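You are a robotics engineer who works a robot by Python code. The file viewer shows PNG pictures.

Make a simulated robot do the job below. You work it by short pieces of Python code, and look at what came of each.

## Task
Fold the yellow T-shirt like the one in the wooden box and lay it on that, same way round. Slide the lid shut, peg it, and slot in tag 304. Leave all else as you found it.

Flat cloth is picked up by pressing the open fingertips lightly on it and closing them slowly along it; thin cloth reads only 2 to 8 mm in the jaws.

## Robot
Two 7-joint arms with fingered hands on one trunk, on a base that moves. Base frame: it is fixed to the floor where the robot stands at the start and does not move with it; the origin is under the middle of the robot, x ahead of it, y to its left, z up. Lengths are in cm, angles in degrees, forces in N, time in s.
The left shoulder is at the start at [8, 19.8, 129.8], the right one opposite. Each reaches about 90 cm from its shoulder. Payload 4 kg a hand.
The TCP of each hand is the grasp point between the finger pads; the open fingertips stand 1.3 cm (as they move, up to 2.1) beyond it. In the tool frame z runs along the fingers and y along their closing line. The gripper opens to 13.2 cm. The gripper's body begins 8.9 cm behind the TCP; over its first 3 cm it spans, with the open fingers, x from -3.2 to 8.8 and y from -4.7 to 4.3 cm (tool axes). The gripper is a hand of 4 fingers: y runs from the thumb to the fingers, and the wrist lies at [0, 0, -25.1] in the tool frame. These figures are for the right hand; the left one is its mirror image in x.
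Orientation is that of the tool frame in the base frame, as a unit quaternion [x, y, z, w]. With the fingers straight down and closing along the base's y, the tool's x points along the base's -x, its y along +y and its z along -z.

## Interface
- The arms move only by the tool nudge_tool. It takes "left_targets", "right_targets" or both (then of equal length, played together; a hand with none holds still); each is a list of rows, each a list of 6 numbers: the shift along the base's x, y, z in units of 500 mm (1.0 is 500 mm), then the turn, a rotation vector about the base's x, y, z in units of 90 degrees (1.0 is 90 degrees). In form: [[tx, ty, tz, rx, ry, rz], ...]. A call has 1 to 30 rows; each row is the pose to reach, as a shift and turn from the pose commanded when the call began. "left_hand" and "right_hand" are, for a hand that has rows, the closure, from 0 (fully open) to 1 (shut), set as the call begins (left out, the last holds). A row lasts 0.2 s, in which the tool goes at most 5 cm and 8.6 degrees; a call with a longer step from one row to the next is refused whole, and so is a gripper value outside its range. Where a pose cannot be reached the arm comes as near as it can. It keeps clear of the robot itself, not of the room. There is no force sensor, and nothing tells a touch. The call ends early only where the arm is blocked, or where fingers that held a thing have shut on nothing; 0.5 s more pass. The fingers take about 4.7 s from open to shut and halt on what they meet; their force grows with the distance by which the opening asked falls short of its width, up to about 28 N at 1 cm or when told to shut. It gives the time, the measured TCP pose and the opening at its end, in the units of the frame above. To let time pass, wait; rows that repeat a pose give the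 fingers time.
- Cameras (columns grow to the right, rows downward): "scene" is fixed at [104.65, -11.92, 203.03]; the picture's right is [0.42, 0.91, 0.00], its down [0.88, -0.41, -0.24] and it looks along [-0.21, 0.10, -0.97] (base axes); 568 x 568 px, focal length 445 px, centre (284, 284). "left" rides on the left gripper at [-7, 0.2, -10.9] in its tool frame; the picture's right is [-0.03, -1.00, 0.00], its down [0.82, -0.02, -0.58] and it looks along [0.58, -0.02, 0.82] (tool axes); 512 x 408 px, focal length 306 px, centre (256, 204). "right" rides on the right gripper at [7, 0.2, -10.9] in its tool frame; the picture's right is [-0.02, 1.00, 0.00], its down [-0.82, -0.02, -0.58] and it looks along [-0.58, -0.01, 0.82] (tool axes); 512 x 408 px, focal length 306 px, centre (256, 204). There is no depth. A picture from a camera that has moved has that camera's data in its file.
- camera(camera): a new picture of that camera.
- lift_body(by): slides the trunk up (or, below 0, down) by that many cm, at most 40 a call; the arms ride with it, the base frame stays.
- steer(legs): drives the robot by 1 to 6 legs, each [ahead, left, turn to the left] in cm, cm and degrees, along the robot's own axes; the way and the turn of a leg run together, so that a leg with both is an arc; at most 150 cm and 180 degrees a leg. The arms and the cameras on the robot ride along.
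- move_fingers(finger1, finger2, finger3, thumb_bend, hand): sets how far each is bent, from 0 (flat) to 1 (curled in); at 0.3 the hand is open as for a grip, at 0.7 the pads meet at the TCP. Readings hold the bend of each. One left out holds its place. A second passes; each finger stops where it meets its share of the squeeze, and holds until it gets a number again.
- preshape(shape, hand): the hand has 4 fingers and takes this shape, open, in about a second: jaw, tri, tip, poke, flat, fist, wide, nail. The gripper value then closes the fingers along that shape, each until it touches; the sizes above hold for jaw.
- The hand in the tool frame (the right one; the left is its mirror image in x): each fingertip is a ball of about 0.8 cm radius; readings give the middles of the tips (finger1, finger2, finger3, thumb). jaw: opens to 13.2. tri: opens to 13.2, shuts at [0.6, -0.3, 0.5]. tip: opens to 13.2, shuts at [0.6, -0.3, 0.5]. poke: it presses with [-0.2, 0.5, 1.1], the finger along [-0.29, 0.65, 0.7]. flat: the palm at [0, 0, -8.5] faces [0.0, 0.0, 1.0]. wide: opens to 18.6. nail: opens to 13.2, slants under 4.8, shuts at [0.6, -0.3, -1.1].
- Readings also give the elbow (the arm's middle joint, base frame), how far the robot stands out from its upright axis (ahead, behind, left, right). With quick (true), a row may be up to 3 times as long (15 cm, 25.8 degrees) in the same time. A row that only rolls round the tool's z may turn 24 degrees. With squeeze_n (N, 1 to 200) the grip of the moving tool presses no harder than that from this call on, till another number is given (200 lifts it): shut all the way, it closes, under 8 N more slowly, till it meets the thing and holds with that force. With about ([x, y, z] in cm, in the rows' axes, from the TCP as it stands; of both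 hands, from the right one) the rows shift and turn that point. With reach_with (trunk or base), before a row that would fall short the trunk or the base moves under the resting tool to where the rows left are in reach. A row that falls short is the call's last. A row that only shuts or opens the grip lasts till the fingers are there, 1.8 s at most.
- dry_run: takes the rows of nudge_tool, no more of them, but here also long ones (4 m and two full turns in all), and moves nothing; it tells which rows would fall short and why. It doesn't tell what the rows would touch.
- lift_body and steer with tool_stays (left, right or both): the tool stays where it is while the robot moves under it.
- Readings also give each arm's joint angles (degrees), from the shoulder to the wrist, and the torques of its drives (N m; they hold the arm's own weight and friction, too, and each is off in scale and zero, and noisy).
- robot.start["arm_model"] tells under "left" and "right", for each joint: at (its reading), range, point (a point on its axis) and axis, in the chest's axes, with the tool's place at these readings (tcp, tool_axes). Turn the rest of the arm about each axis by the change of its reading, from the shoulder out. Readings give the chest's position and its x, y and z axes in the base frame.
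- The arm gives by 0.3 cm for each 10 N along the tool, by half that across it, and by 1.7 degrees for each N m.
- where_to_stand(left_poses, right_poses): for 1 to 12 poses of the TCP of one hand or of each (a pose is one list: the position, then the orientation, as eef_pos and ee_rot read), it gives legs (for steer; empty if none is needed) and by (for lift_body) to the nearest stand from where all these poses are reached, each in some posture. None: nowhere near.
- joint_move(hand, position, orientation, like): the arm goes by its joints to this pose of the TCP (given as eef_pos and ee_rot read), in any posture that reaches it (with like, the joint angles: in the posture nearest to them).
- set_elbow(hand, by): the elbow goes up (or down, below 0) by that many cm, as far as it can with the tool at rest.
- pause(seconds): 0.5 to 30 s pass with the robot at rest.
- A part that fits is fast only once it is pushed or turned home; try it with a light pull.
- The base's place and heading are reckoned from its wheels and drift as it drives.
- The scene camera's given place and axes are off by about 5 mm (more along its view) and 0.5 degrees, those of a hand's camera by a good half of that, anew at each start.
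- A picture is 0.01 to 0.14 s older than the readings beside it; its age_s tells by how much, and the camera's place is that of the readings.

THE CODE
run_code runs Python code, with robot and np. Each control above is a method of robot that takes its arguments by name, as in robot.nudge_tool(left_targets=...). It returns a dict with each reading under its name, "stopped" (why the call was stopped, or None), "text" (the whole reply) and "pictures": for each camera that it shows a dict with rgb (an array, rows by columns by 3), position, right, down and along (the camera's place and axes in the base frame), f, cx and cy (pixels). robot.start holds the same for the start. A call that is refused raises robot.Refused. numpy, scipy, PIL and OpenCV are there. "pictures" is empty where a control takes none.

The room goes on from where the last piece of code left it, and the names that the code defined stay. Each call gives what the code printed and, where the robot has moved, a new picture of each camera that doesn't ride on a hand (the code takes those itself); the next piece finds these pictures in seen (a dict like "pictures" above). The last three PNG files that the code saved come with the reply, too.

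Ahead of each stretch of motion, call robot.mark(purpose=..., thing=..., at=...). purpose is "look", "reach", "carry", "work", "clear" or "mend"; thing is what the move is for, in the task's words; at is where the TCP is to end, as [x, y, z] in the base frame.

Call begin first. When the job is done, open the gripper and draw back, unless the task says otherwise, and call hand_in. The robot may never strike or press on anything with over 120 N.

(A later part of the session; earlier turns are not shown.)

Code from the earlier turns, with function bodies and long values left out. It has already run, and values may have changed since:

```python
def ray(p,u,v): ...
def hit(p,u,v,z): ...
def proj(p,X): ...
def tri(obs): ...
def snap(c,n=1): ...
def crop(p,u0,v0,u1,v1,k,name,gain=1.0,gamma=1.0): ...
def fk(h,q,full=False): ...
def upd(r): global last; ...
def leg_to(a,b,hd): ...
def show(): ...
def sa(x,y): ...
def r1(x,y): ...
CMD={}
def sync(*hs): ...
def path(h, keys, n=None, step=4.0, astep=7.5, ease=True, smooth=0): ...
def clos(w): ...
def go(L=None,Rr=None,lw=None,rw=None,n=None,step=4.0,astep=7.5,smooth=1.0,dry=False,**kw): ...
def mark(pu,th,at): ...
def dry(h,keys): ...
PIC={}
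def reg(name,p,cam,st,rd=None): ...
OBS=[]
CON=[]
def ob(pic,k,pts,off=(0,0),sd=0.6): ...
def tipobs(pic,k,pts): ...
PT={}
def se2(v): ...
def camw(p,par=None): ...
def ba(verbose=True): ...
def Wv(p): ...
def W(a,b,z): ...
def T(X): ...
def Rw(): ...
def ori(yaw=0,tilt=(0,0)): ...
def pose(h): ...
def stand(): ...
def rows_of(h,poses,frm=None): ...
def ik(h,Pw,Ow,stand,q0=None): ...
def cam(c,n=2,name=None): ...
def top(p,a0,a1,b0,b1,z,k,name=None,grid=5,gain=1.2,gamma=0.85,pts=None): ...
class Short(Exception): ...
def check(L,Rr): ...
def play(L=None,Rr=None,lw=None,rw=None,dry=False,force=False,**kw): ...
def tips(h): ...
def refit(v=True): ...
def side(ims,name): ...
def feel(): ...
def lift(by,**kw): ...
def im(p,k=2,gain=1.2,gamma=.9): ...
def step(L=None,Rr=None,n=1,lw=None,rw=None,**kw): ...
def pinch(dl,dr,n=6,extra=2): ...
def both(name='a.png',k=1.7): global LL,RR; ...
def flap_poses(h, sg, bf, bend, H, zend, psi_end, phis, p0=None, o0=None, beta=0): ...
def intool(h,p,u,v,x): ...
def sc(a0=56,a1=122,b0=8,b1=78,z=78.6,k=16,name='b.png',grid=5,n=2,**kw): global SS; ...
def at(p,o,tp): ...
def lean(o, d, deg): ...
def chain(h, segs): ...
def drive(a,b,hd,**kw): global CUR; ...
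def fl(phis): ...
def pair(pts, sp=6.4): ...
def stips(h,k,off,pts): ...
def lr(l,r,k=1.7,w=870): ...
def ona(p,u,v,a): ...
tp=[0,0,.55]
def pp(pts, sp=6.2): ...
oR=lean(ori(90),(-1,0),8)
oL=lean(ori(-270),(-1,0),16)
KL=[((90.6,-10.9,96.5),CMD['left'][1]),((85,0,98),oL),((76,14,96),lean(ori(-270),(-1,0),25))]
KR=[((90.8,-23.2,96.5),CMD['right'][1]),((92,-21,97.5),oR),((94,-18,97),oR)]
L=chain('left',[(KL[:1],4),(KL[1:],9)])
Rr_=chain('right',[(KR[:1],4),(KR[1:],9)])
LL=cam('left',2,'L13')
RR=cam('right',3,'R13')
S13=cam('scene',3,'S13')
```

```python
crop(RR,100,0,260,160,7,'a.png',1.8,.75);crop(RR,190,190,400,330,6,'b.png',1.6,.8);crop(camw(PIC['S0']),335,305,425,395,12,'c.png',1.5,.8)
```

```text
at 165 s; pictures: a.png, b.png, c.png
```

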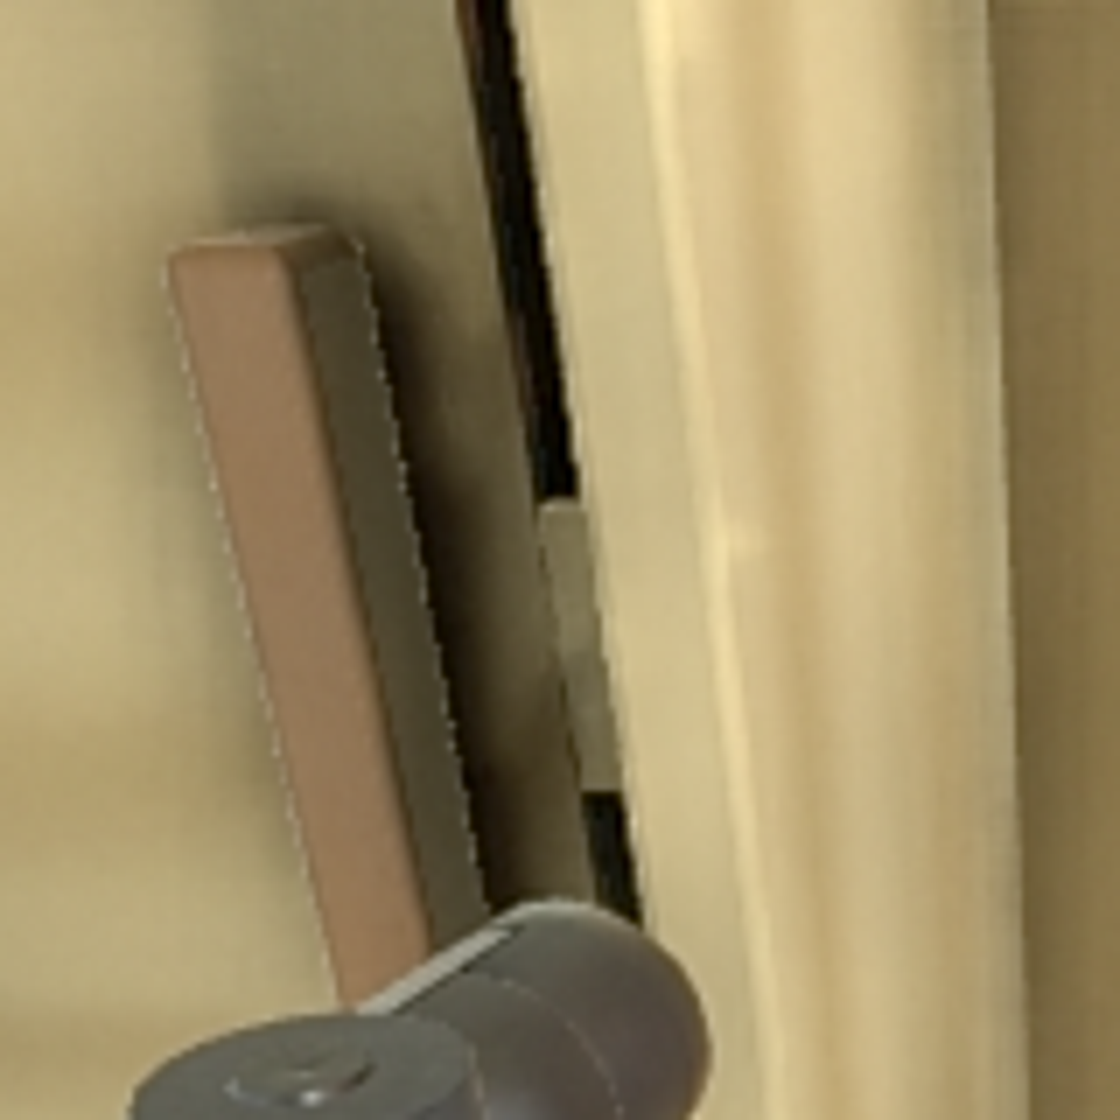

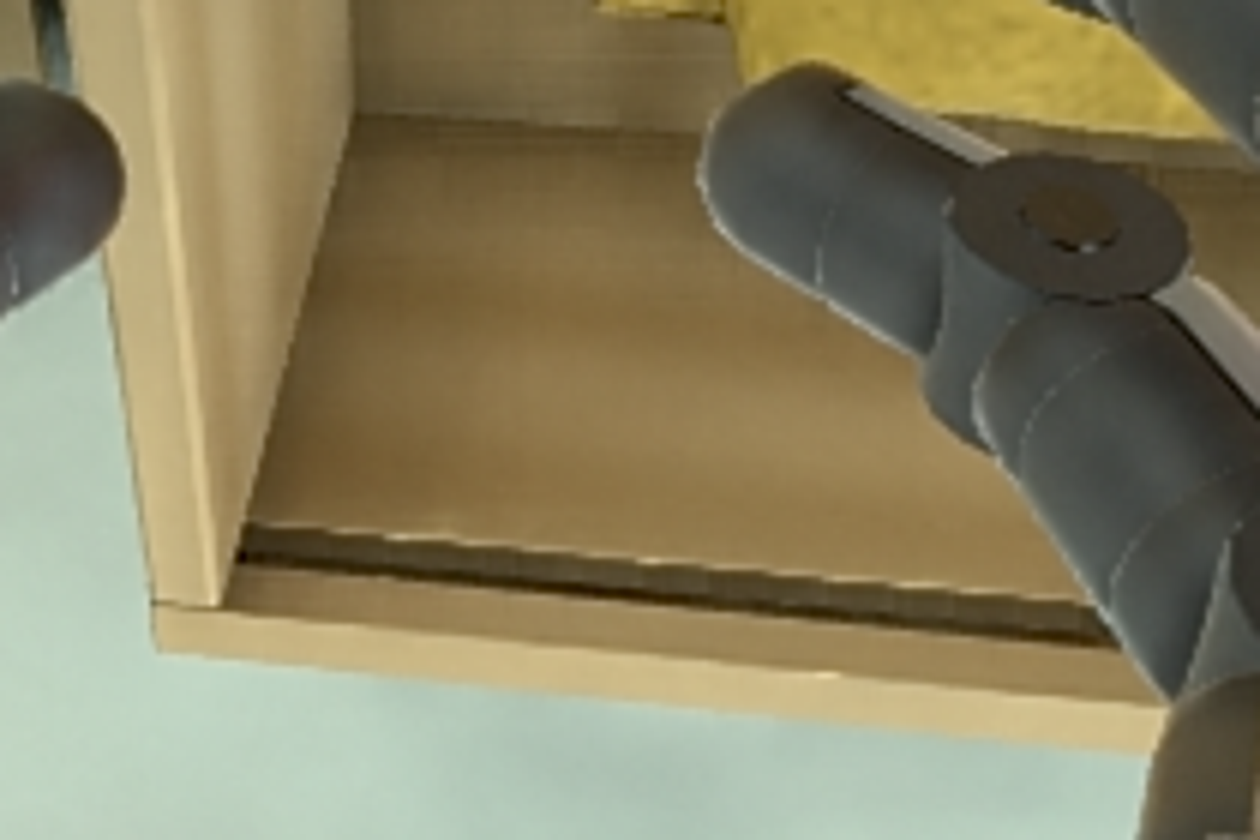

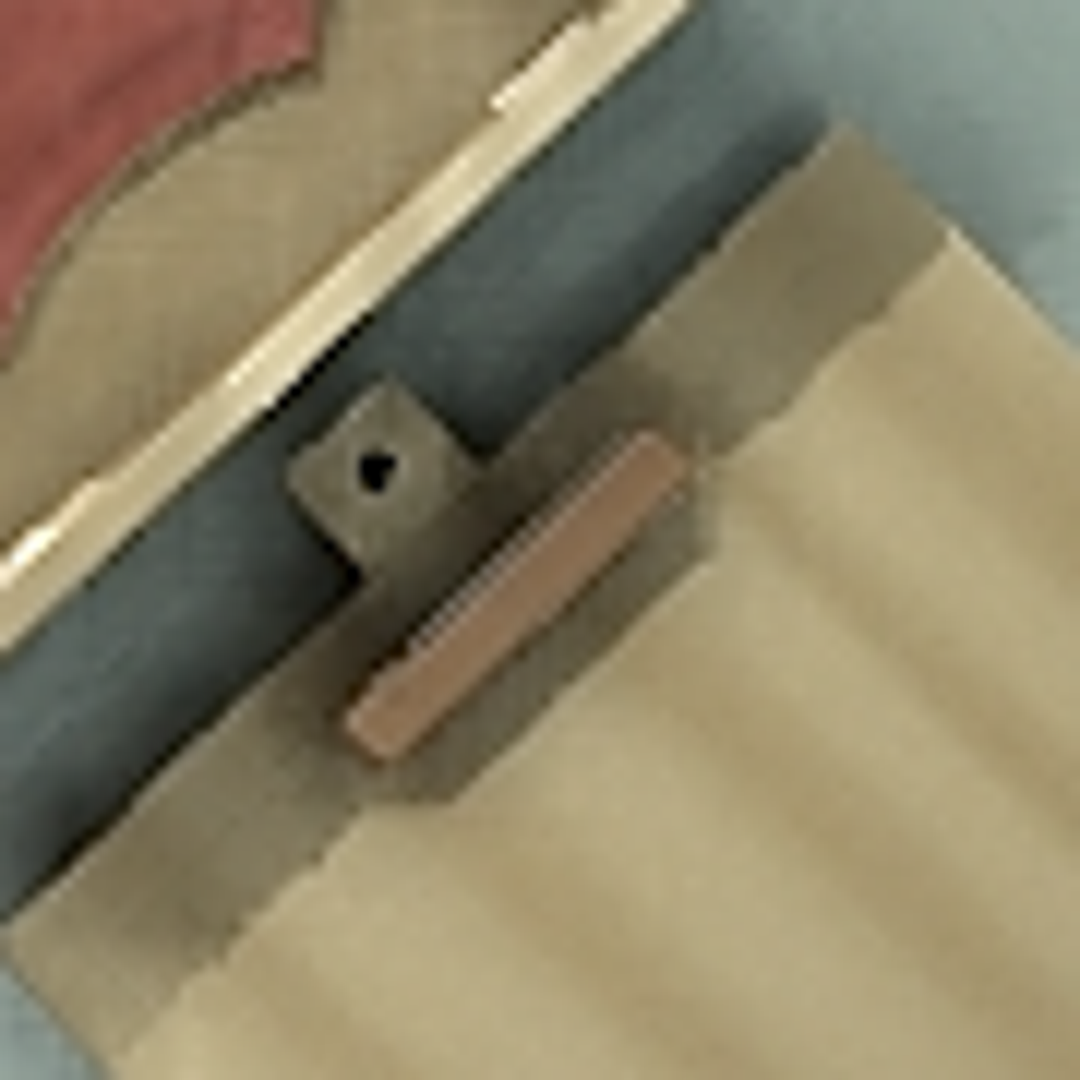

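```python
ob('R13',7,dict(hFR=(165,256),hNR=(285,247),tabR=(538,502),tabL=(585,792)),(100,0));ob('R13',6,dict(bFL=(157,652),inFL=(356,115)),(190,190))
ob('S0',12,dict(hFR=(385,765),hNR=(340,718),tabR=(360,580),tabL=(487,465),hNL=(645,425),hFL=(692,465),lidHole=(376,471)),(335,305),.5);ob('S0',7,dict(bFL=(1266,683)),(225,195),.6)
OBS[:]=[o for o in OBS if o[1] not in('hNL','hFL','lidHole')]
refit();show();print({n:PT[n] for n in ['hFR','hNR','tabR','tabL','bFL','inFL','hole','lidNL','frTop','flTop']})
RR=camw(PIC['R13']);S=camw(PIC['S0'])
print('handle foot',ona(RR,100+362/7,243/7,PT['hNR'][0]))
def onb(p,u,v,b):
    o,d=ray(p,u,v);return o+d*(b-o[1])/d[1]
print('groove',[onb(RR,190+u/6,190+v/6,PT['inFL'][1]) for u,v in [(245,523),(236,563),(220,608)]])
print('handle L',[hit(S,335+u/12,305+v/12,PT['hNR'][2]) for u,v in [(645,425),(692,465)]],'hole',hit(S,335+376/12,305+471/12,79.2))
print('lid',[hit(S,u/3,v/3,79.2) for u,v in [(1213,948),(1004,1146),(1261,1431),(1471,1207)]])
```

```text
cost 33.49794819782959 zt [78.2] +- 0.14691065603502607
  res R1 frBot [1.33 0.42]
  res R4 slL [-1.26 -1.94]
  res L10 colL [ 0.08 -1.59]
  res S0 redNL [-1.69 -0.05]
  tip R3 [0.92 2.53]
  tip R3 [-2.82 -0.35]
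  tip R3 [-3.09 -1.36]
  stip 1 [ 0.1  -0.55]
  stip 1 [0.64 0.28]
  stip 4 [ 0.22 -0.11]
  stip 4 [ 0.22 -0.18]
  stip 4 [ 0.08 -0.07]
  stip 4 [-0.   -0.08]
  stip 4 [-0.34  0.2 ]
  stip 4 [-0.22  0.65]
  stip 4 [0.14 0.17]
  stip 4 [-0.23 -0.37]
{'scene': array([-0.76,  0.01,  0.13, -0.12,  0.32, -0.03]), 'left': array([ 0.3 ,  0.01, -0.45, -0.12, -0.14, -0.09]), 'right': array([-0.02,  0.1 , -0.18,  0.43, -0.01,  0.03]), 'zt': array([78.2]), 'st0': array([-0.34,  0.24,  0.24]), 'st1': array([-1.5 ,  0.26, -0.17]), 'st2': array([-1.37, -0.24, -0.27]), 'st3': array([-1.5 , -0.15, -0.35]), 'st4': array([-1.62, -0.11, -0.41]), 'st5': array([-1.71, -0.59, -0.52]), 'st6': array([-1.78, -0.54, -0.57])}
t 165.0 stand [ 31.08 -17.69   0.43 131.01]
left [75.83 13.92 95.92] w 4.5 q [23.4, -34.5, 61.9, 98.3, 55.5, -128.0, -153.4] bend [0.57, 0.56, 0.56, 0.56]
right [ 93.94 -17.92  97.03] w 4.5 q [-20.3, 26.5, 46.7, 37.7, 43.8, -129.5, -113.9] bend [0.57, 0.56, 0.56, 0.56]
{'hFR': array([106.52, -22.13,  82.39]), 'hNR': array([105.1 , -22.2 ,  82.32]), 'tabR': array([103.38, -19.17,  80.4 ]), 'tabL': array([103.57, -15.26,  79.87]), 'bFL': array([98.67, -2.61, 91.33]), 'inFL': array([97.58, -3.77, 79.14]), 'hole': array([ 64.01, -17.09,  89.51]), 'lidNL': array([103.52,  -3.51,  79.38]), 'frTop': array([ 65.69, -31.84,  89.94]), 'flTop': array([65.44, -2.62, 89.88])}
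handle foot [105.1  -22.04  80.33]
groove [array([97.59, -3.77, 89.74]), array([97.57, -3.77, 90.51]), array([97.62, -3.77, 91.34])]
handle L [array([105.13, -12.41,  82.32]), array([106.47, -12.26,  82.32])] hole [101.93 -16.98  79.2 ]
lid [array([103.51,  -3.46,  79.2 ]), array([103.39, -30.57,  79.2 ]), array([135.74, -30.81,  79.2 ]), array([135.53,  -3.23,  79.2 ])]
at 165 s; pictures: none, as the robot has not moved
```

```python
a=dict(rgb=PIC['R1']['rgb'][160:270,95:175]);b=dict(rgb=PIC['R2']['rgb'][180:290,250:330]);side([im(a,10,1.4),im(b,10,1.3)],'a.png')
top(S,100,138,-34,0,79.1,28,'b.png',grid=0,gain=1.4)
I=np.array(top(S,108,134,-34,0,79.1,20,None,grid=0)).astype(float)
pr=(I[...,0]-I[...,2])
for rows in [(0,170),(170,340),(340,520)]:
    p=pr[rows[0]:rows[1]].mean(0);g=np.gradient(p);i1=g[:150].argmax();i2=500+g[500:].argmin()
    c=lambda i,s:(np.arange(i-12,i+13)*np.clip(s*g[i-12:i+13],0,None)).sum()/np.clip(s*g[i-12:i+13],0,None).sum()
    print(134-np.mean(rows)/20,-(c(i1,1)+.5)/20,-(c(i2,-1)+.5)/20)
```

```text
129.75 -2.9352264522481133 -31.04514177327352
121.25 -2.9289755548407848 -31.056685964416836
112.5 -2.9210380210452884 -31.0661146704311
at 165 s; pictures: a.png, b.png
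```

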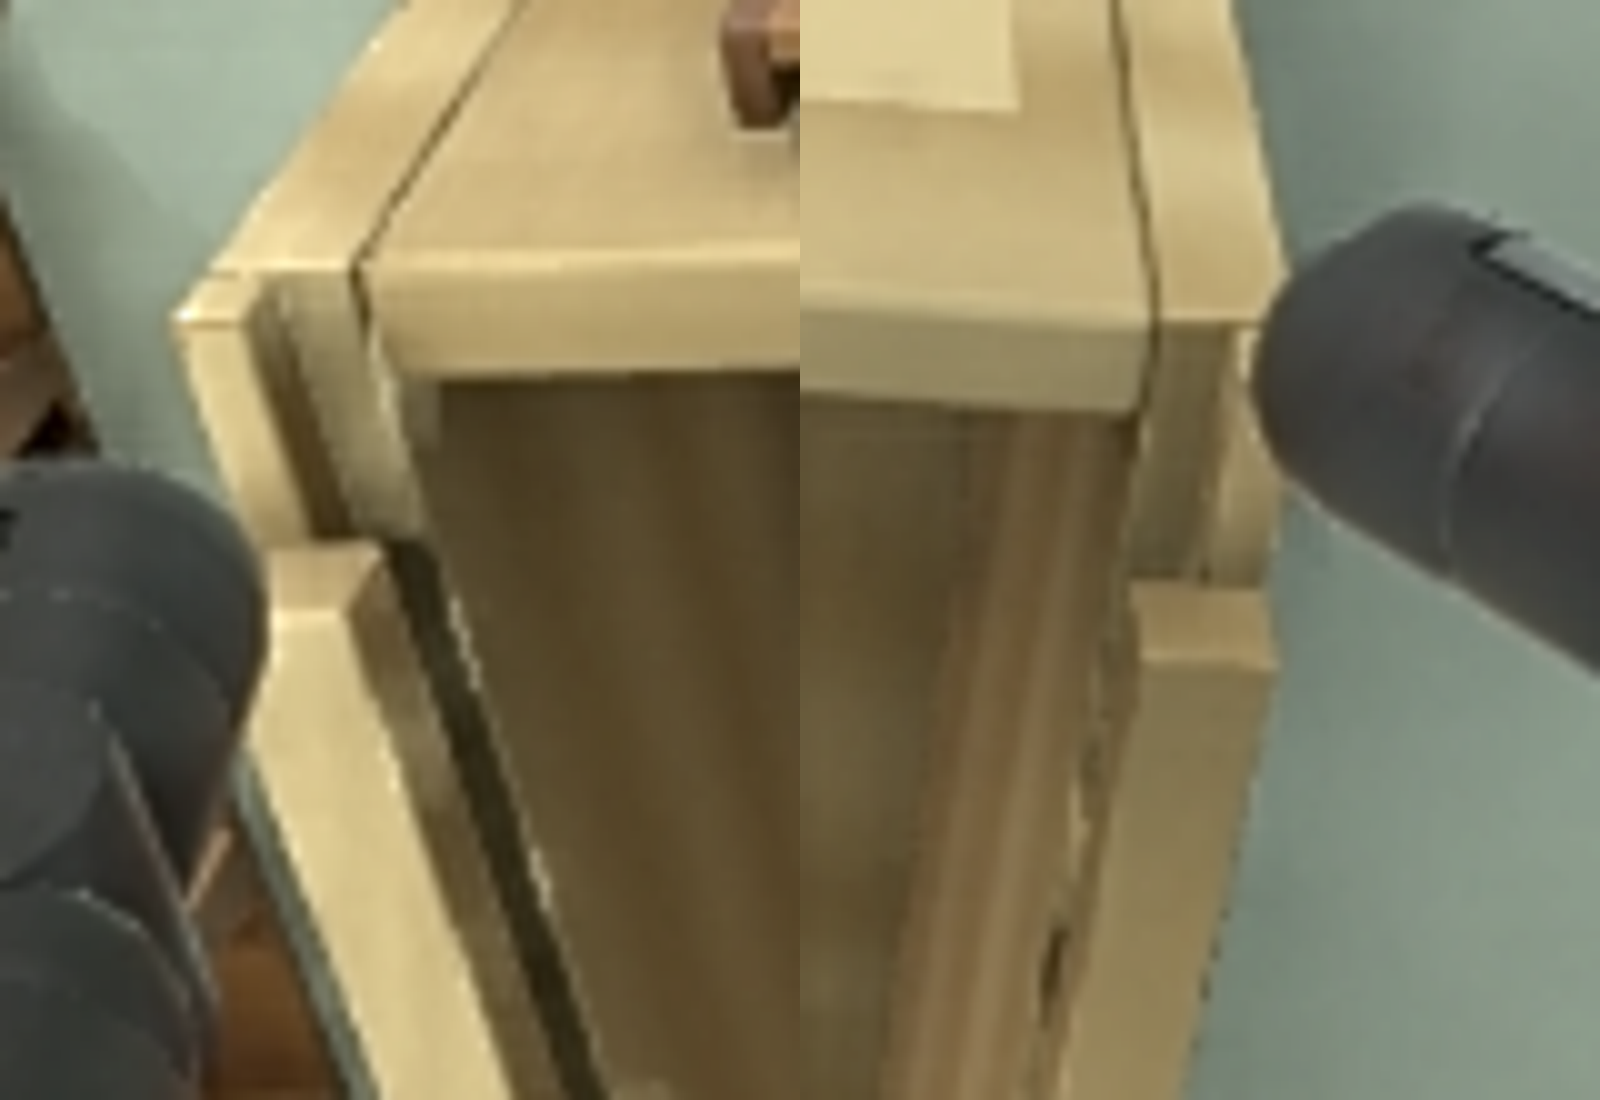

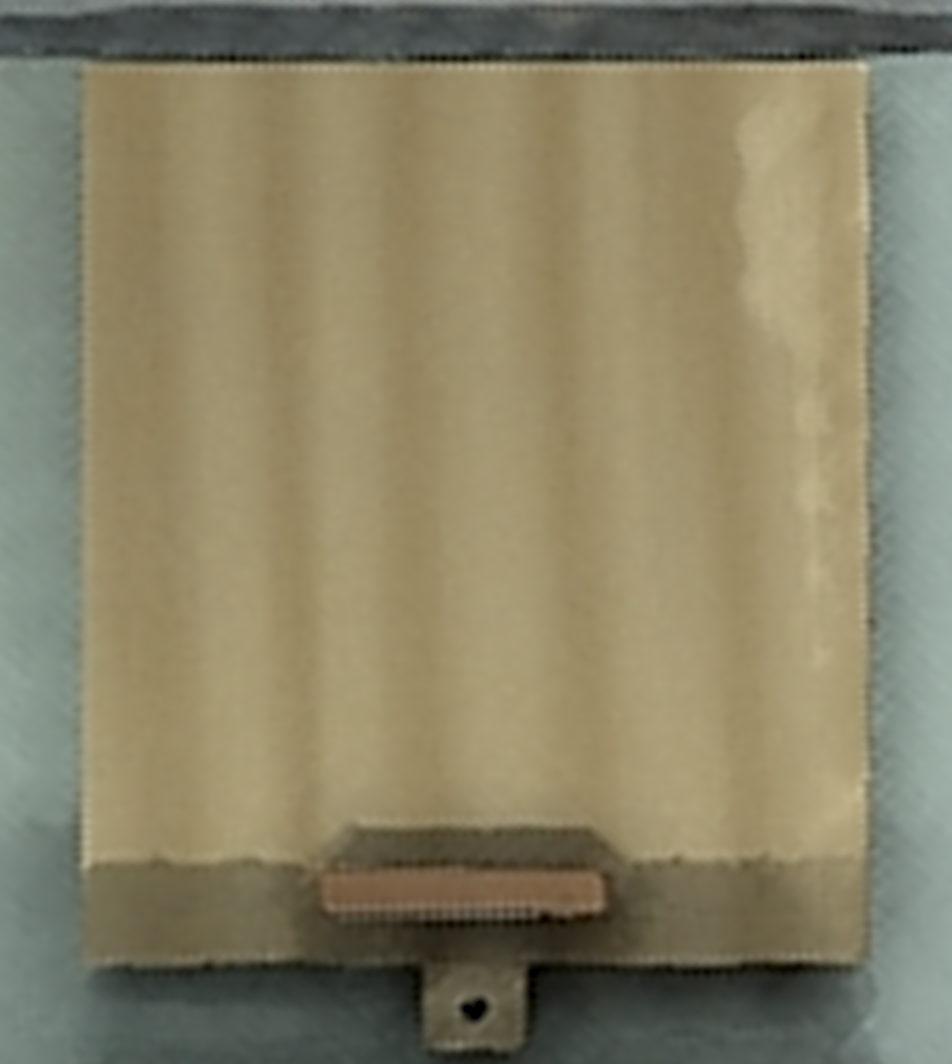

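```python
mark('reach','lid',(105.8,-17.2,86))
drive(42,-10,0)
oH=lean(ori(90),(-1,0),4)
go(Rr=[at((106.2,-16,94),oH,tp),at((106.2,-17.2,92),oH,tp)],rw=3.6,smooth=1);show()
RR=cam('right',3,'R14');im(RR,2.5,1.5,.8).save('a.png');S14=cam('scene',3,'S14')
print({n:(proj(RR,PT[n])*2.5).round(0) for n in ['hFR','hNR','tabR','tabL','bFL','lidNL','inFL']})
```

```text
[]
t 167.0 stand [ 41.98  -9.91  -0.37 131.01]
left [87.04 21.27 95.92] w 4.5 q [23.3, -34.6, 62.0, 98.3, 55.5, -128.1, -153.3] bend [0.57, 0.56, 0.56, 0.56]
right [104.95 -10.68  97.03] w 4.5 q [-20.3, 26.4, 46.8, 37.7, 43.9, -129.6, -113.8] bend [0.57, 0.56, 0.56, 0.56]
t 168.1 stand [ 41.96  -9.92  -0.37 131.01]
left [87.06 21.19 95.93] w 4.5 q [23.3, -34.5, 62.0, 98.2, 55.4, -128.0, -153.3] bend [0.57, 0.56, 0.56, 0.56]
right [106.19 -17.31  92.49] w 3.55 q [-12.9, 28.9, 39.8, 35.9, 42.9, -125.3, -123.3] bend [0.59, 0.59, 0.59, 0.59]
{'hFR': array([652.,  87.]), 'hNR': array([710.,  82.]), 'tabR': array([768., 195.]), 'tabL': array([752., 320.]), 'bFL': array([920., 892.]), 'lidNL': array([736., 590.]), 'inFL': array([883., 585.])}
at 168 s; pictures: scene, a.png
```

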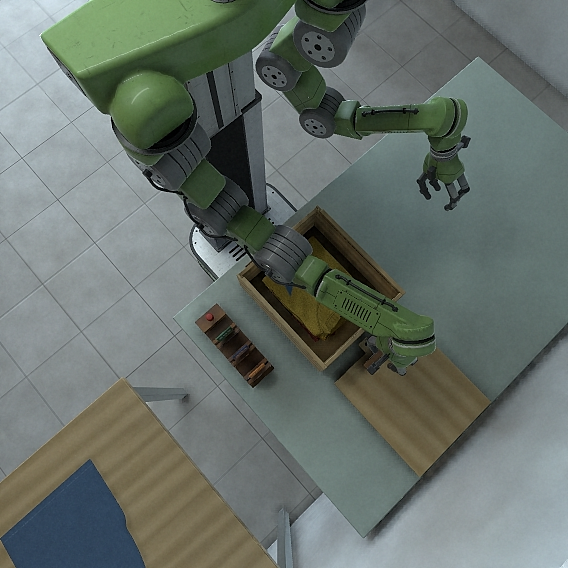

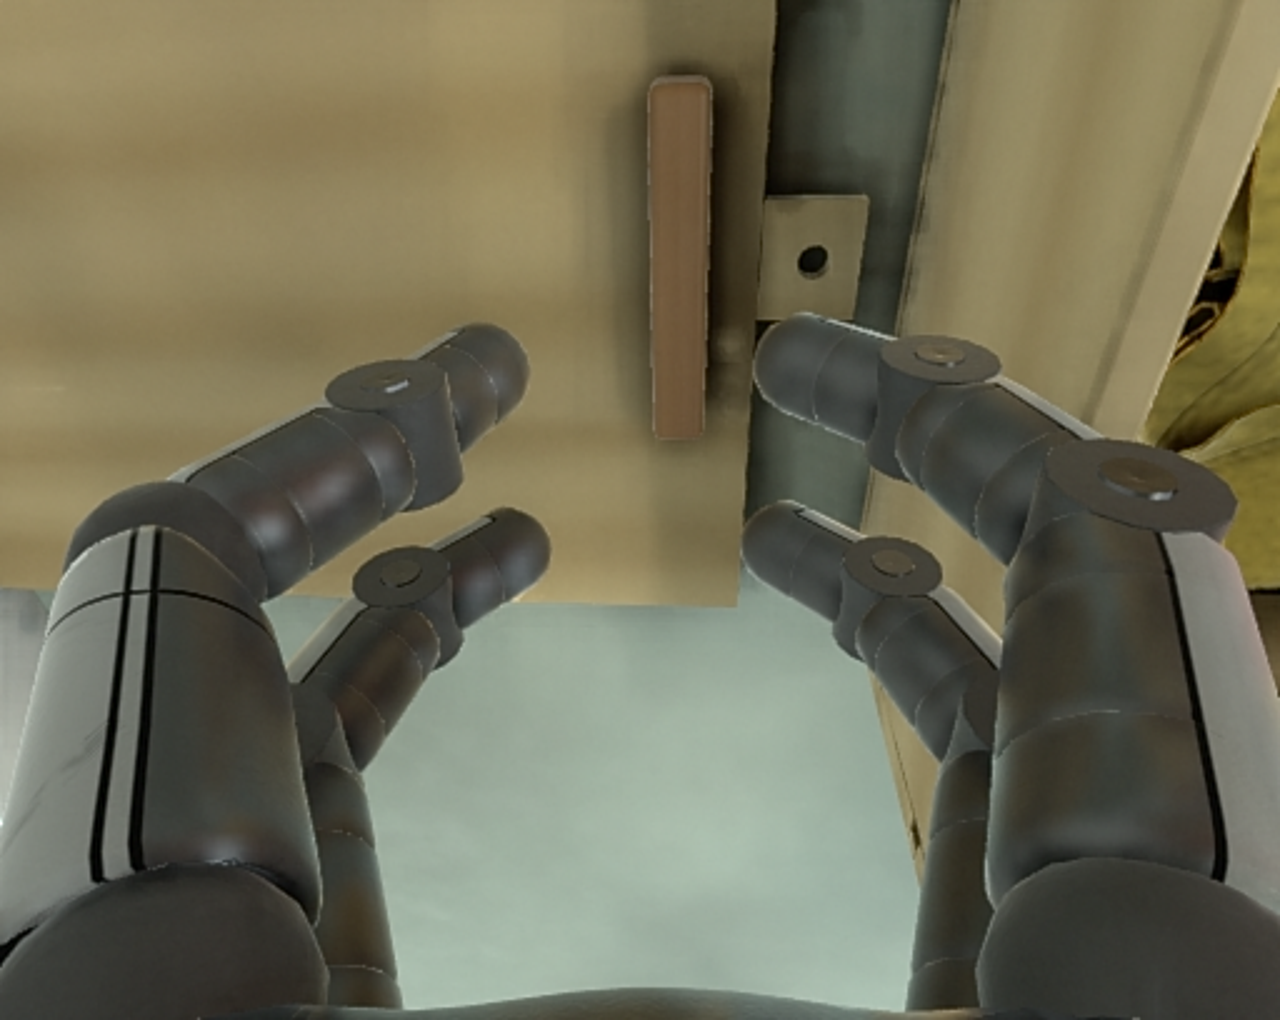

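```python
OBS[:]=[o for o in OBS if not(o[1]=='lidNL' and o[0]=='S0')]
ob('S0',12,dict(lidNL=(843,112),hNL=(645,425),hFL=(692,465),lidHole=(376,471),tabNR=(283,470),tabNL=(385,375)),(335,305),.5)
ob('R14',2.5,dict(hFR=(649,86),hNR=(712,86),tabR=(765,197),tabL=(758,320),lidNL=(738,606),lidHole=(813,262),hNL=(704,438),hFL=(654,438),tabNR=(869,196),tabNL=(853,319)))
CON.append(lambda p:[(p[n][2]-p['lidNL'][2])/.05 for n in ['tabR','tabL','lidHole','tabNR','tabNL']]+[(p[n][2]-p['hNR'][2])/.05 for n in ['hFR','hNL','hFL']])
refit(False);show();print({n:PT[n] for n in ['hFR','hNR','hNL','hFL','tabR','tabL','tabNR','tabNL','lidHole','lidNL','bFL','hole']})
RR=camw(PIC['R14']);print('wall foot',[hit(RR,u/2.5,v/2.5,78.2) for u,v in [(950,2),(897,330)]])
for nm,(x,y) in dict(dip=(940,350),pip=(1140,475),pipOut=(1238,500)).items(): print(nm,intool('right',RR,x/2.5,y/2.5,2.75))
```

```text
cost 39.372114135782994 zt [78.19] +- 0.14588128876652642
t 168.1 stand [ 41.97 -10.22  -0.08 131.01]
left [86.91 21.12 95.93] w 4.5 q [23.3, -34.5, 62.0, 98.2, 55.4, -128.0, -153.3] bend [0.57, 0.56, 0.56, 0.56]
right [106.24 -17.28  92.49] w 3.55 q [-12.9, 28.9, 39.8, 35.9, 42.9, -125.3, -123.3] bend [0.59, 0.59, 0.59, 0.59]
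{'hFR': array([106.65, -22.07,  82.16]), 'hNR': array([105.14, -22.09,  82.17]), 'hNL': array([105.07, -12.22,  82.17]), 'hFL': array([106.64, -12.18,  82.17]), 'tabR': array([103.48, -19.02,  80.02]), 'tabL': array([103.45, -15.29,  80.02]), 'tabNR': array([100.52, -19.  ,  80.02]), 'tabNL': array([100.48, -15.36,  80.02]), 'lidHole': array([101.91, -17.13,  80.02]), 'lidNL': array([103.43,  -3.18,  80.02]), 'bFL': array([98.64, -2.51, 91.27]), 'hole': array([ 64.01, -17.06,  89.5 ])}
wall foot [array([ 98.72, -23.57,  78.2 ]), array([ 98.58, -14.28,  78.2 ])]
dip [ 2.75  4.09 -1.36]
pip [ 2.75  5.07 -4.56]
pipOut [ 2.75  5.75 -5.04]
at 168 s; pictures: none, as the robot has not moved
```

```python
oH=lean(ori(90),(-1,0),6)
mark('reach','lid',(106,-17.15,81.6))
go(Rr=[at((106.25,-17.1,85),oH,tp),at((106.1,-17.1,81.1),oH,tp)],n=9,smooth=1);feel()
RR=cam('right',2,'R15');im(RR,2.5,1.5,.8).save('a.png')
print({n:(proj(RR,PT[n])*2.5).round(0) for n in ['hFR','hNR','hNL','hFL','tabR','tabL','lidHole','tabNR']})
```

```text
left cmd [86.9  21.2  95.92] is [86.89 21.13 95.94] tipz [94.31 94.25 96.74 96.69] w 4.5 tq [-0.63, 4.52, 10.65, 5.84, 0.15, 0.45, -0.03] ft [ 2.92  0.44  2.91  0.51 -2.99  0.51 -3.03  0.58]
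right cmd [106.04 -17.1   81.65] is [106.02 -17.14  81.74] tipz [80.93 80.95 81.62 81.41] w 3.55 tq [0.43, 14.12, 5.9, 5.89, -0.01, 0.35, -0.24] ft [ 2.56  0.54  2.62  0.51 -2.64  0.41 -2.68  0.62]
{'hFR': array([584., 170.]), 'hNR': array([700., 168.]), 'hNL': array([692., 693.]), 'hFL': array([615., 689.]), 'tabR': array([797., 334.]), 'tabL': array([781., 512.]), 'lidHole': array([874., 433.]), 'tabNR': array([976., 339.])}
at 170 s; pictures: scene, a.png
```

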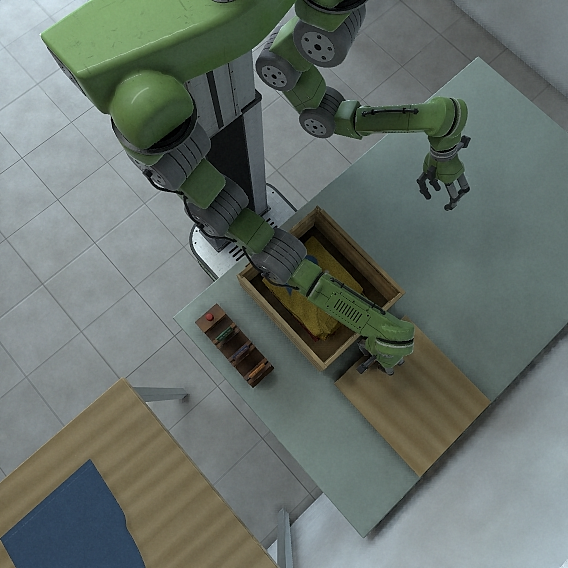

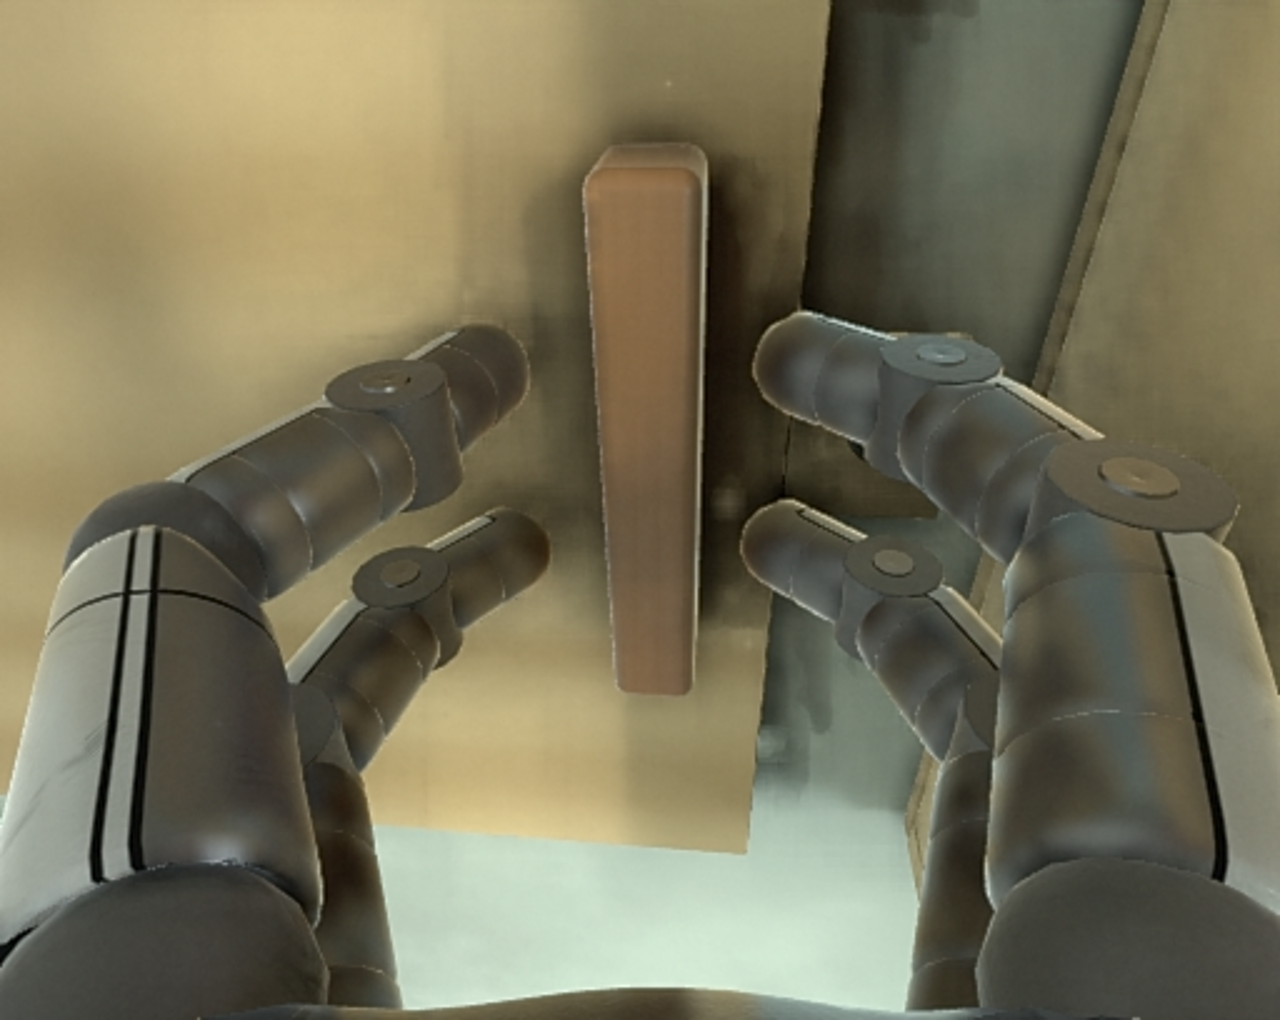

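```python
ob('R15',2.5,dict(hFR=(583,170),hNR=(701,168),hNL=(693,694),hFL=(616,691),lidNL=(747,854),tabNR=(973,333)))
refit(False);print({n:PT[n] for n in ['hFR','hNR','hNL','hFL','lidNL','tabNR','lidHole']});RR=camw(PIC['R15'])
print('foot',[onb(RR,u/2.5,v/2.5,PT['hNR'][1]) for u,v in [(612,144),(700,143)]]);print(tips('right'))
```

```text
cost 42.12064834602152 zt [78.17] +- 0.13706467091864977
{'hFR': array([106.63, -22.1 ,  82.22]), 'hNR': array([105.1 , -22.12,  82.23]), 'hNL': array([105.04, -12.28,  82.23]), 'hFL': array([106.61, -12.23,  82.24]), 'lidNL': array([103.42,  -3.19,  80.03]), 'tabNR': array([100.55, -19.08,  80.01]), 'lidHole': array([101.89, -17.16,  80.03])}
foot [array([106.49, -22.12,  80.49]), array([105.19, -22.12,  80.46])]
[[103.52 -18.96  80.93]
 [103.45 -15.36  80.95]
 [108.67 -15.35  81.62]
 [108.74 -18.96  81.41]]
at 170 s; pictures: none, as the robot has not moved
```

```python
oH=lean(ori(90),(-1,0),9)
mark('reach','lid',(105.8,-17.15,81.6))
L=chain('right',[([at((105.88,-17.15,81.05),oH,tp)],4),([at((105.88,-17.15,81.04),oH,tp)],3)])
play(None,L,rw=0);feel();R16=cam('right',2);S16=cam('scene',2)
mark('carry','lid',(106,-17.15,83.6))
go(Rr=[at((106.0,-17.15,83.0),oH,tp)],n=5);feel();R17=cam('right',2);S17=cam('scene',2)
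side([im(R16,1.7,1.5),im(R17,1.7,1.5)],'a.png')
side([top(S16,98,140,-34,0,80,20,grid=2),top(S17,98,140,-34,0,80,20,grid=2)],'b.png')
```

```text
left cmd [86.91 21.2  95.92] is [86.91 21.12 95.94] tipz [94.31 94.25 96.74 96.69] w 4.5 tq [-0.63, 4.63, 10.61, 5.56, 0.16, 0.39, 0.02] ft [ 2.92  0.44  2.91  0.51 -2.99  0.51 -3.03  0.58]
right cmd [105.79 -17.15  81.58] is [105.73 -17.26  81.56] tipz [80.92 80.93 81.35 81.39] w 1.35 tq [0.85, 15.52, 6.63, 6.38, 0.04, 0.31, -0.31] ft [ 1.14  0.47  1.23  0.45 -1.3   0.41 -1.3   0.37]
left cmd [86.91 21.2  95.92] is [86.9  21.12 95.94] tipz [94.31 94.25 96.74 96.69] w 4.5 tq [-0.51, 4.44, 10.65, 5.45, 0.13, 0.46, -0.02] ft [ 2.92  0.44  2.91  0.51 -2.99  0.51 -3.03  0.58]
right cmd [105.91 -17.15  83.54] is [105.93 -17.28  83.6 ] tipz [82.96 82.97 83.32 83.34] w 1.35 tq [0.3, 16.05, 6.28, 6.14, 0.06, 0.42, -0.23] ft [ 1.14  0.47  1.23  0.45 -1.34  0.49 -1.4   0.48]
at 174 s; pictures: scene, a.png, b.png
```

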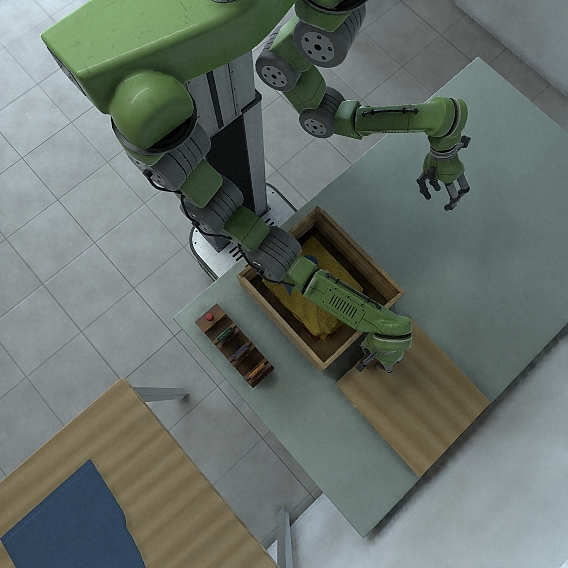

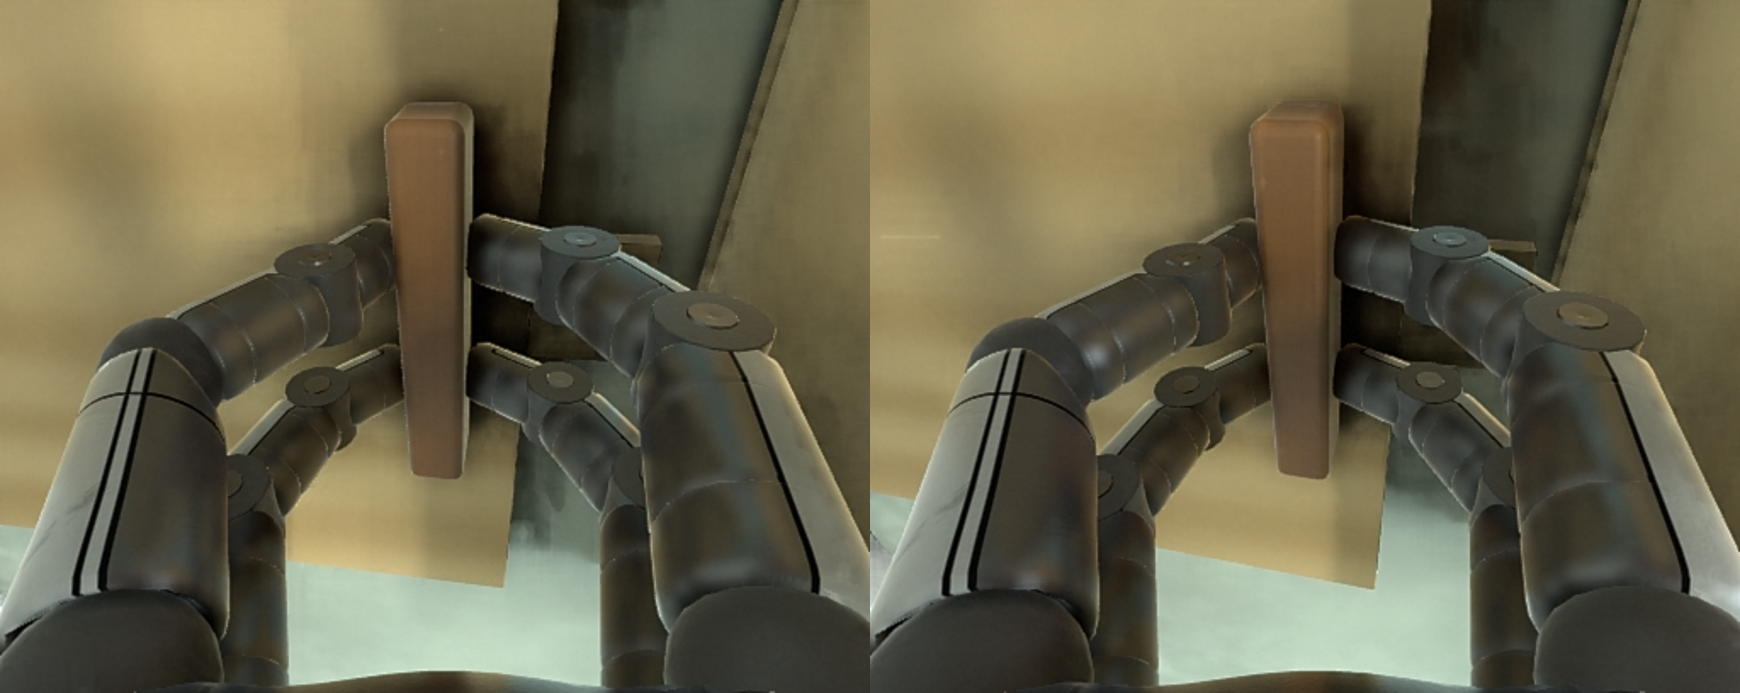

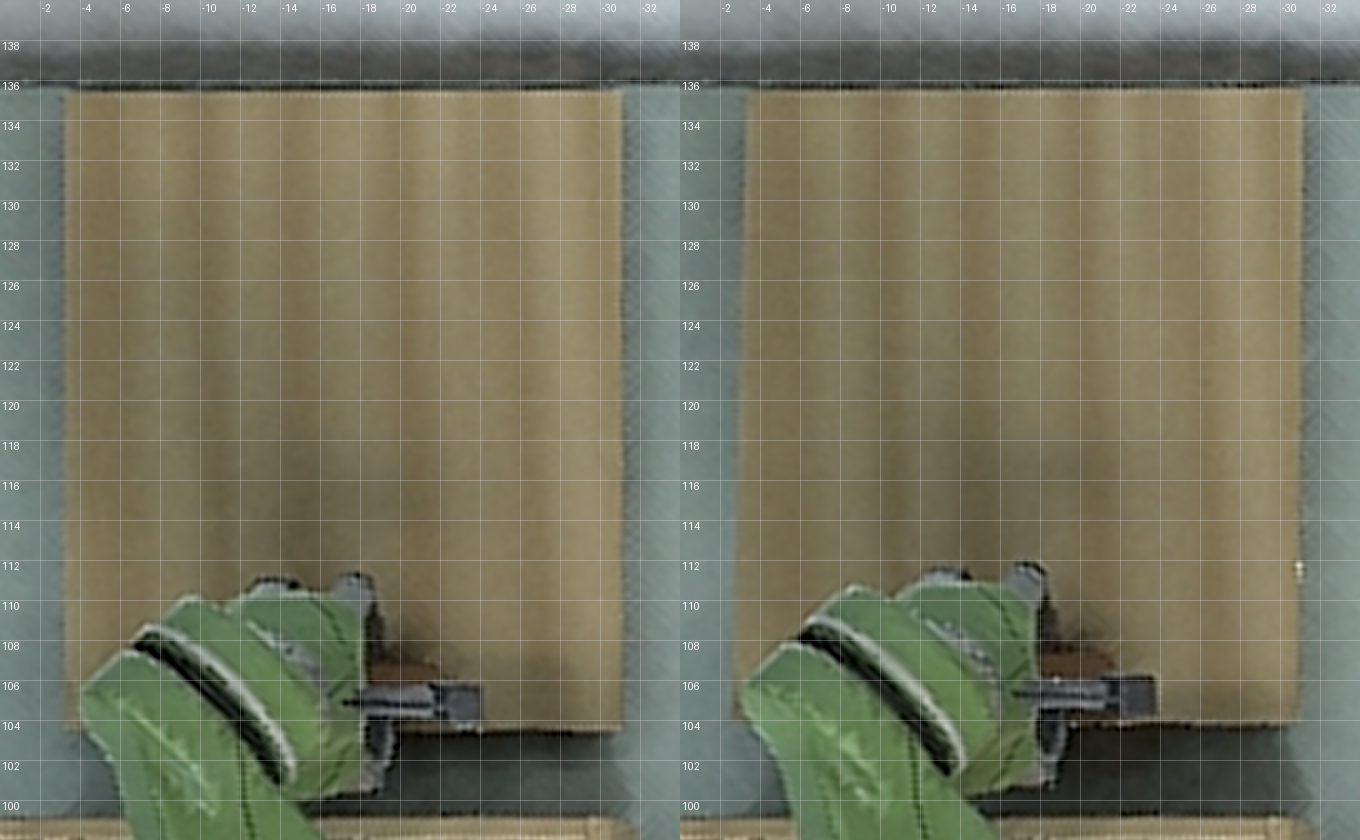

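```python
go(Rr=[at((106.0,-17.15,86.0),oH,tp)],n=5);feel();R18=cam('right',2);S18=cam('scene',3)
side([im(R17,1.7,1.5),im(R18,1.7,1.5)],'a.png')
side([top(S17,98,140,-34,0,80,20,grid=2),top(S18,98,140,-34,0,80,20,grid=2)],'b.png')
```

```text
left cmd [86.91 21.2  95.92] is [86.92 21.12 95.93] tipz [94.3  94.24 96.73 96.68] w 4.5 tq [-0.69, 4.55, 10.8, 5.55, 0.19, 0.42, 0.03] ft [ 2.92  0.44  2.91  0.51 -2.99  0.51 -3.03  0.58]
right cmd [105.91 -17.15  86.54] is [105.91 -17.3   86.61] tipz [86.15 85.97 86.33 86.35] w 1.35 tq [0.23, 16.22, 6.72, 6.47, -0.06, 0.53, -0.21] ft [ 1.1   0.29  1.23  0.45 -1.34  0.49 -1.4   0.48]
at 175 s; pictures: scene, a.png, b.png
```

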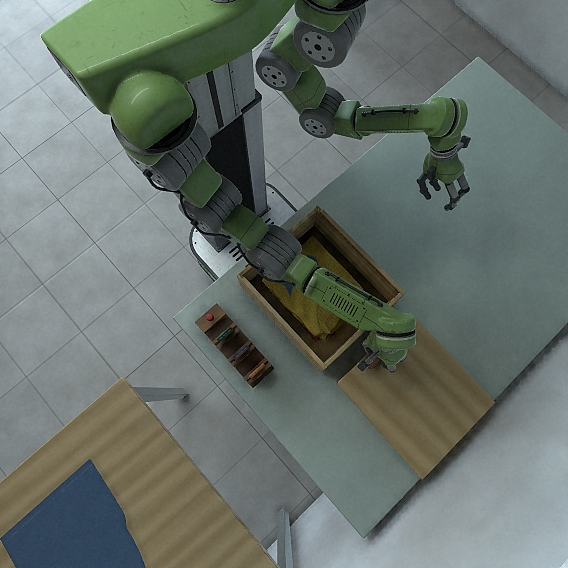

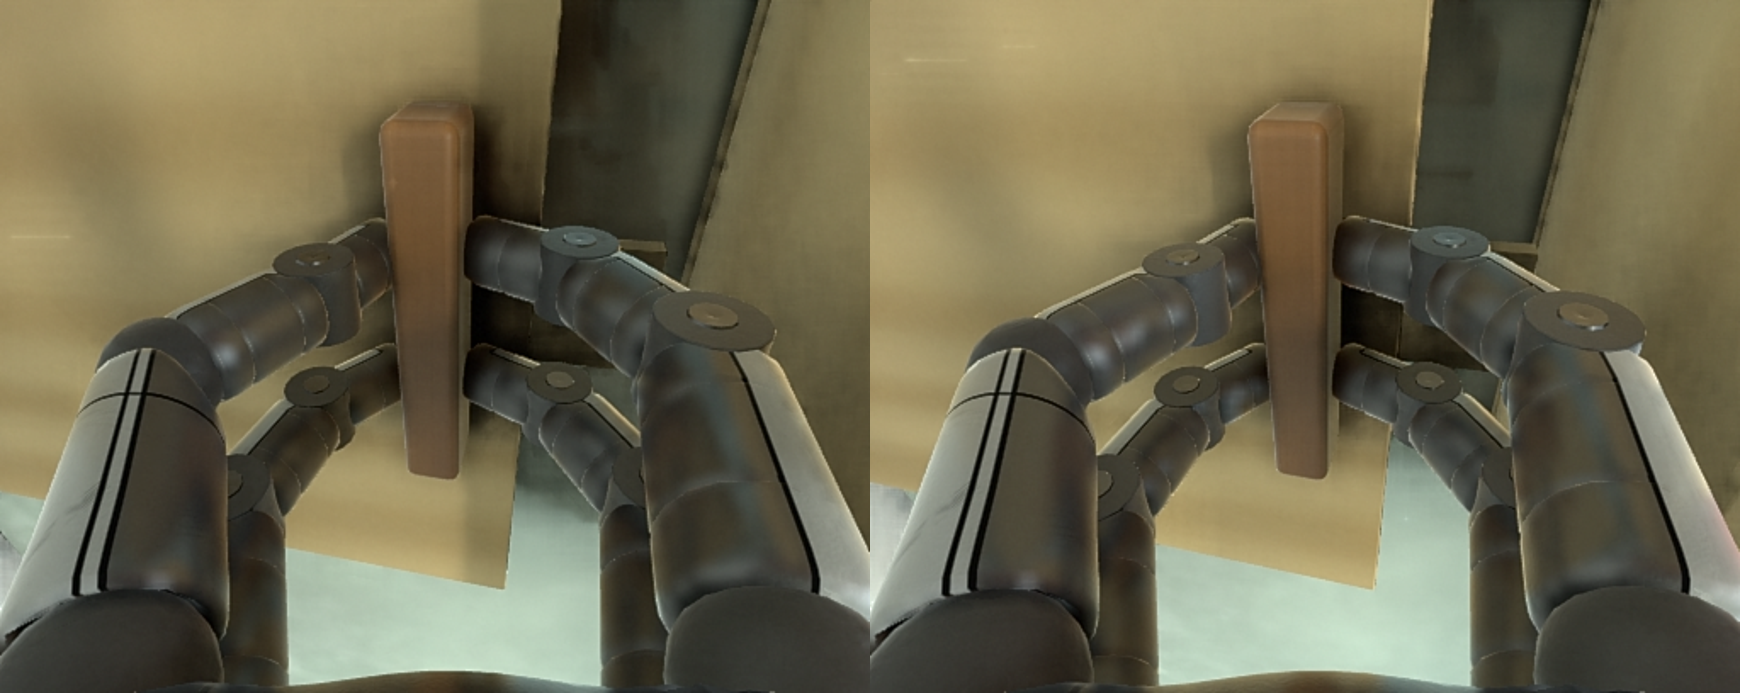

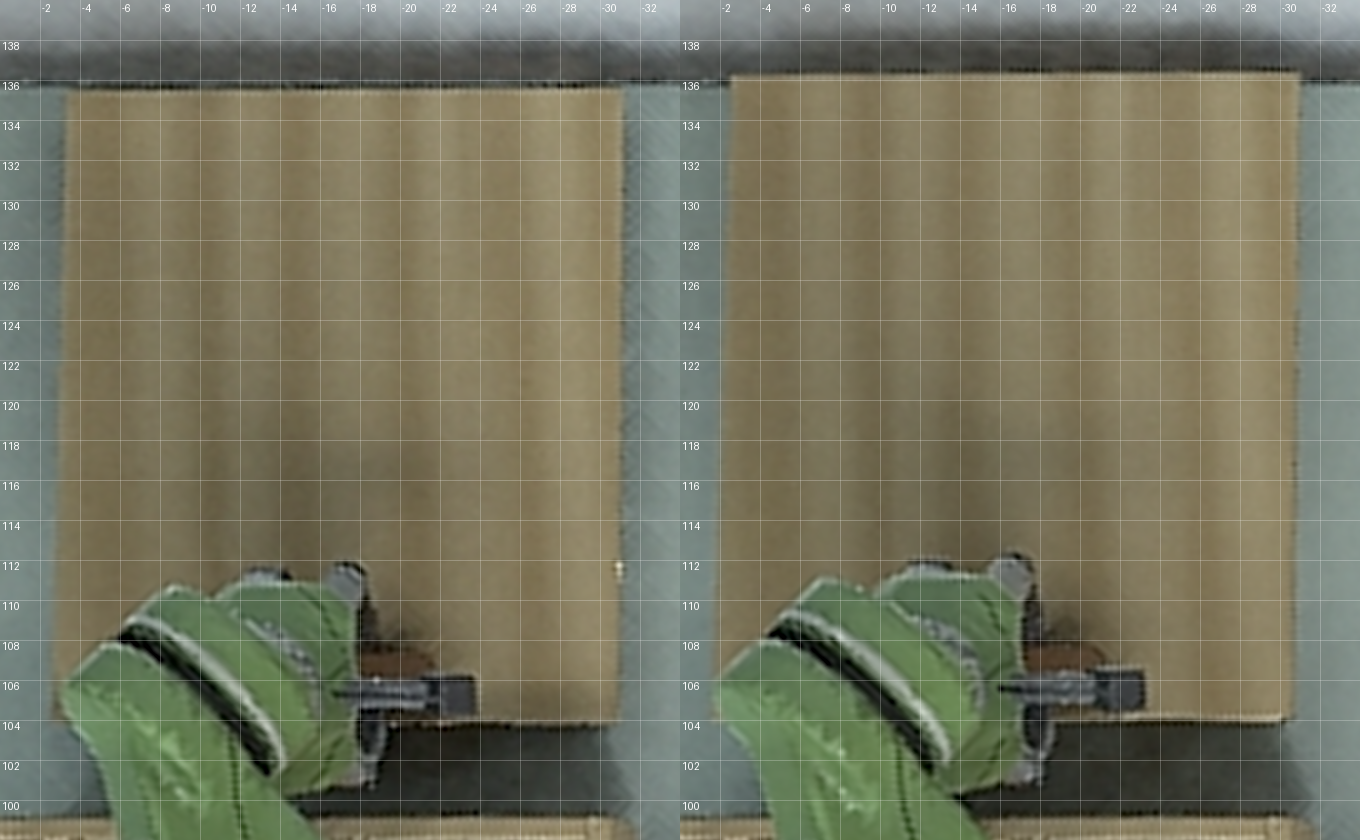

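```python
oH2=lean(ori(90),(-1,0),13.5)
K=[at((106.0,-17.15,91.5),oH,tp),at((105,-17.15,96),lean(ori(90),(-1,0),12),tp),at((100,-17.15,97.5),oH2,tp),at((84,-17.15,97.5),oH2,tp)]
mark('carry','lid',(35,-17.15,96))
go(Rr=K,step=2.5,astep=2,smooth=1.2);feel()
R19=cam('right',1);S19=cam('scene',2)
side([im(R18,1.7,1.5),im(R19,1.7,1.5)],'a.png')
s=stand()
for st,dz in [(-2,0),(-2,-5),(-5,0)]:
    d=s[0]-st
    print(st,dz);go(Rr=[at((35+d,-17.15,96+dz),oH2,tp),at((35+d,-17.15,91.3+dz),oH2,tp),at((68+d,-17.15,91.3+dz),oH2,tp)],dry=True)
```

```text
left cmd [86.91 21.2  95.92] is [86.9  21.1  95.94] tipz [94.31 94.25 96.74 96.69] w 4.5 tq [-0.68, 4.36, 10.94, 5.85, 0.16, 0.45, -0.02] ft [ 2.92  0.44  2.91  0.51 -2.99  0.51 -3.03  0.58]
right cmd [ 83.87 -17.15  98.03] is [ 83.84 -17.26  98.12] tipz [97.58 97.44 97.96 97.94] w 1.35 tq [-0.46, 4.32, 6.25, 6.52, -0.13, 0.19, -0.24] ft [ 1.1   0.29  1.15  0.43 -1.34  0.49 -1.37  0.51]
-2 0
14 rows: every row is in reach
-2 -5
15 rows: every row is in reach
-5 0
13 rows: every row is in reach
at 179 s; pictures: scene, a.png
```

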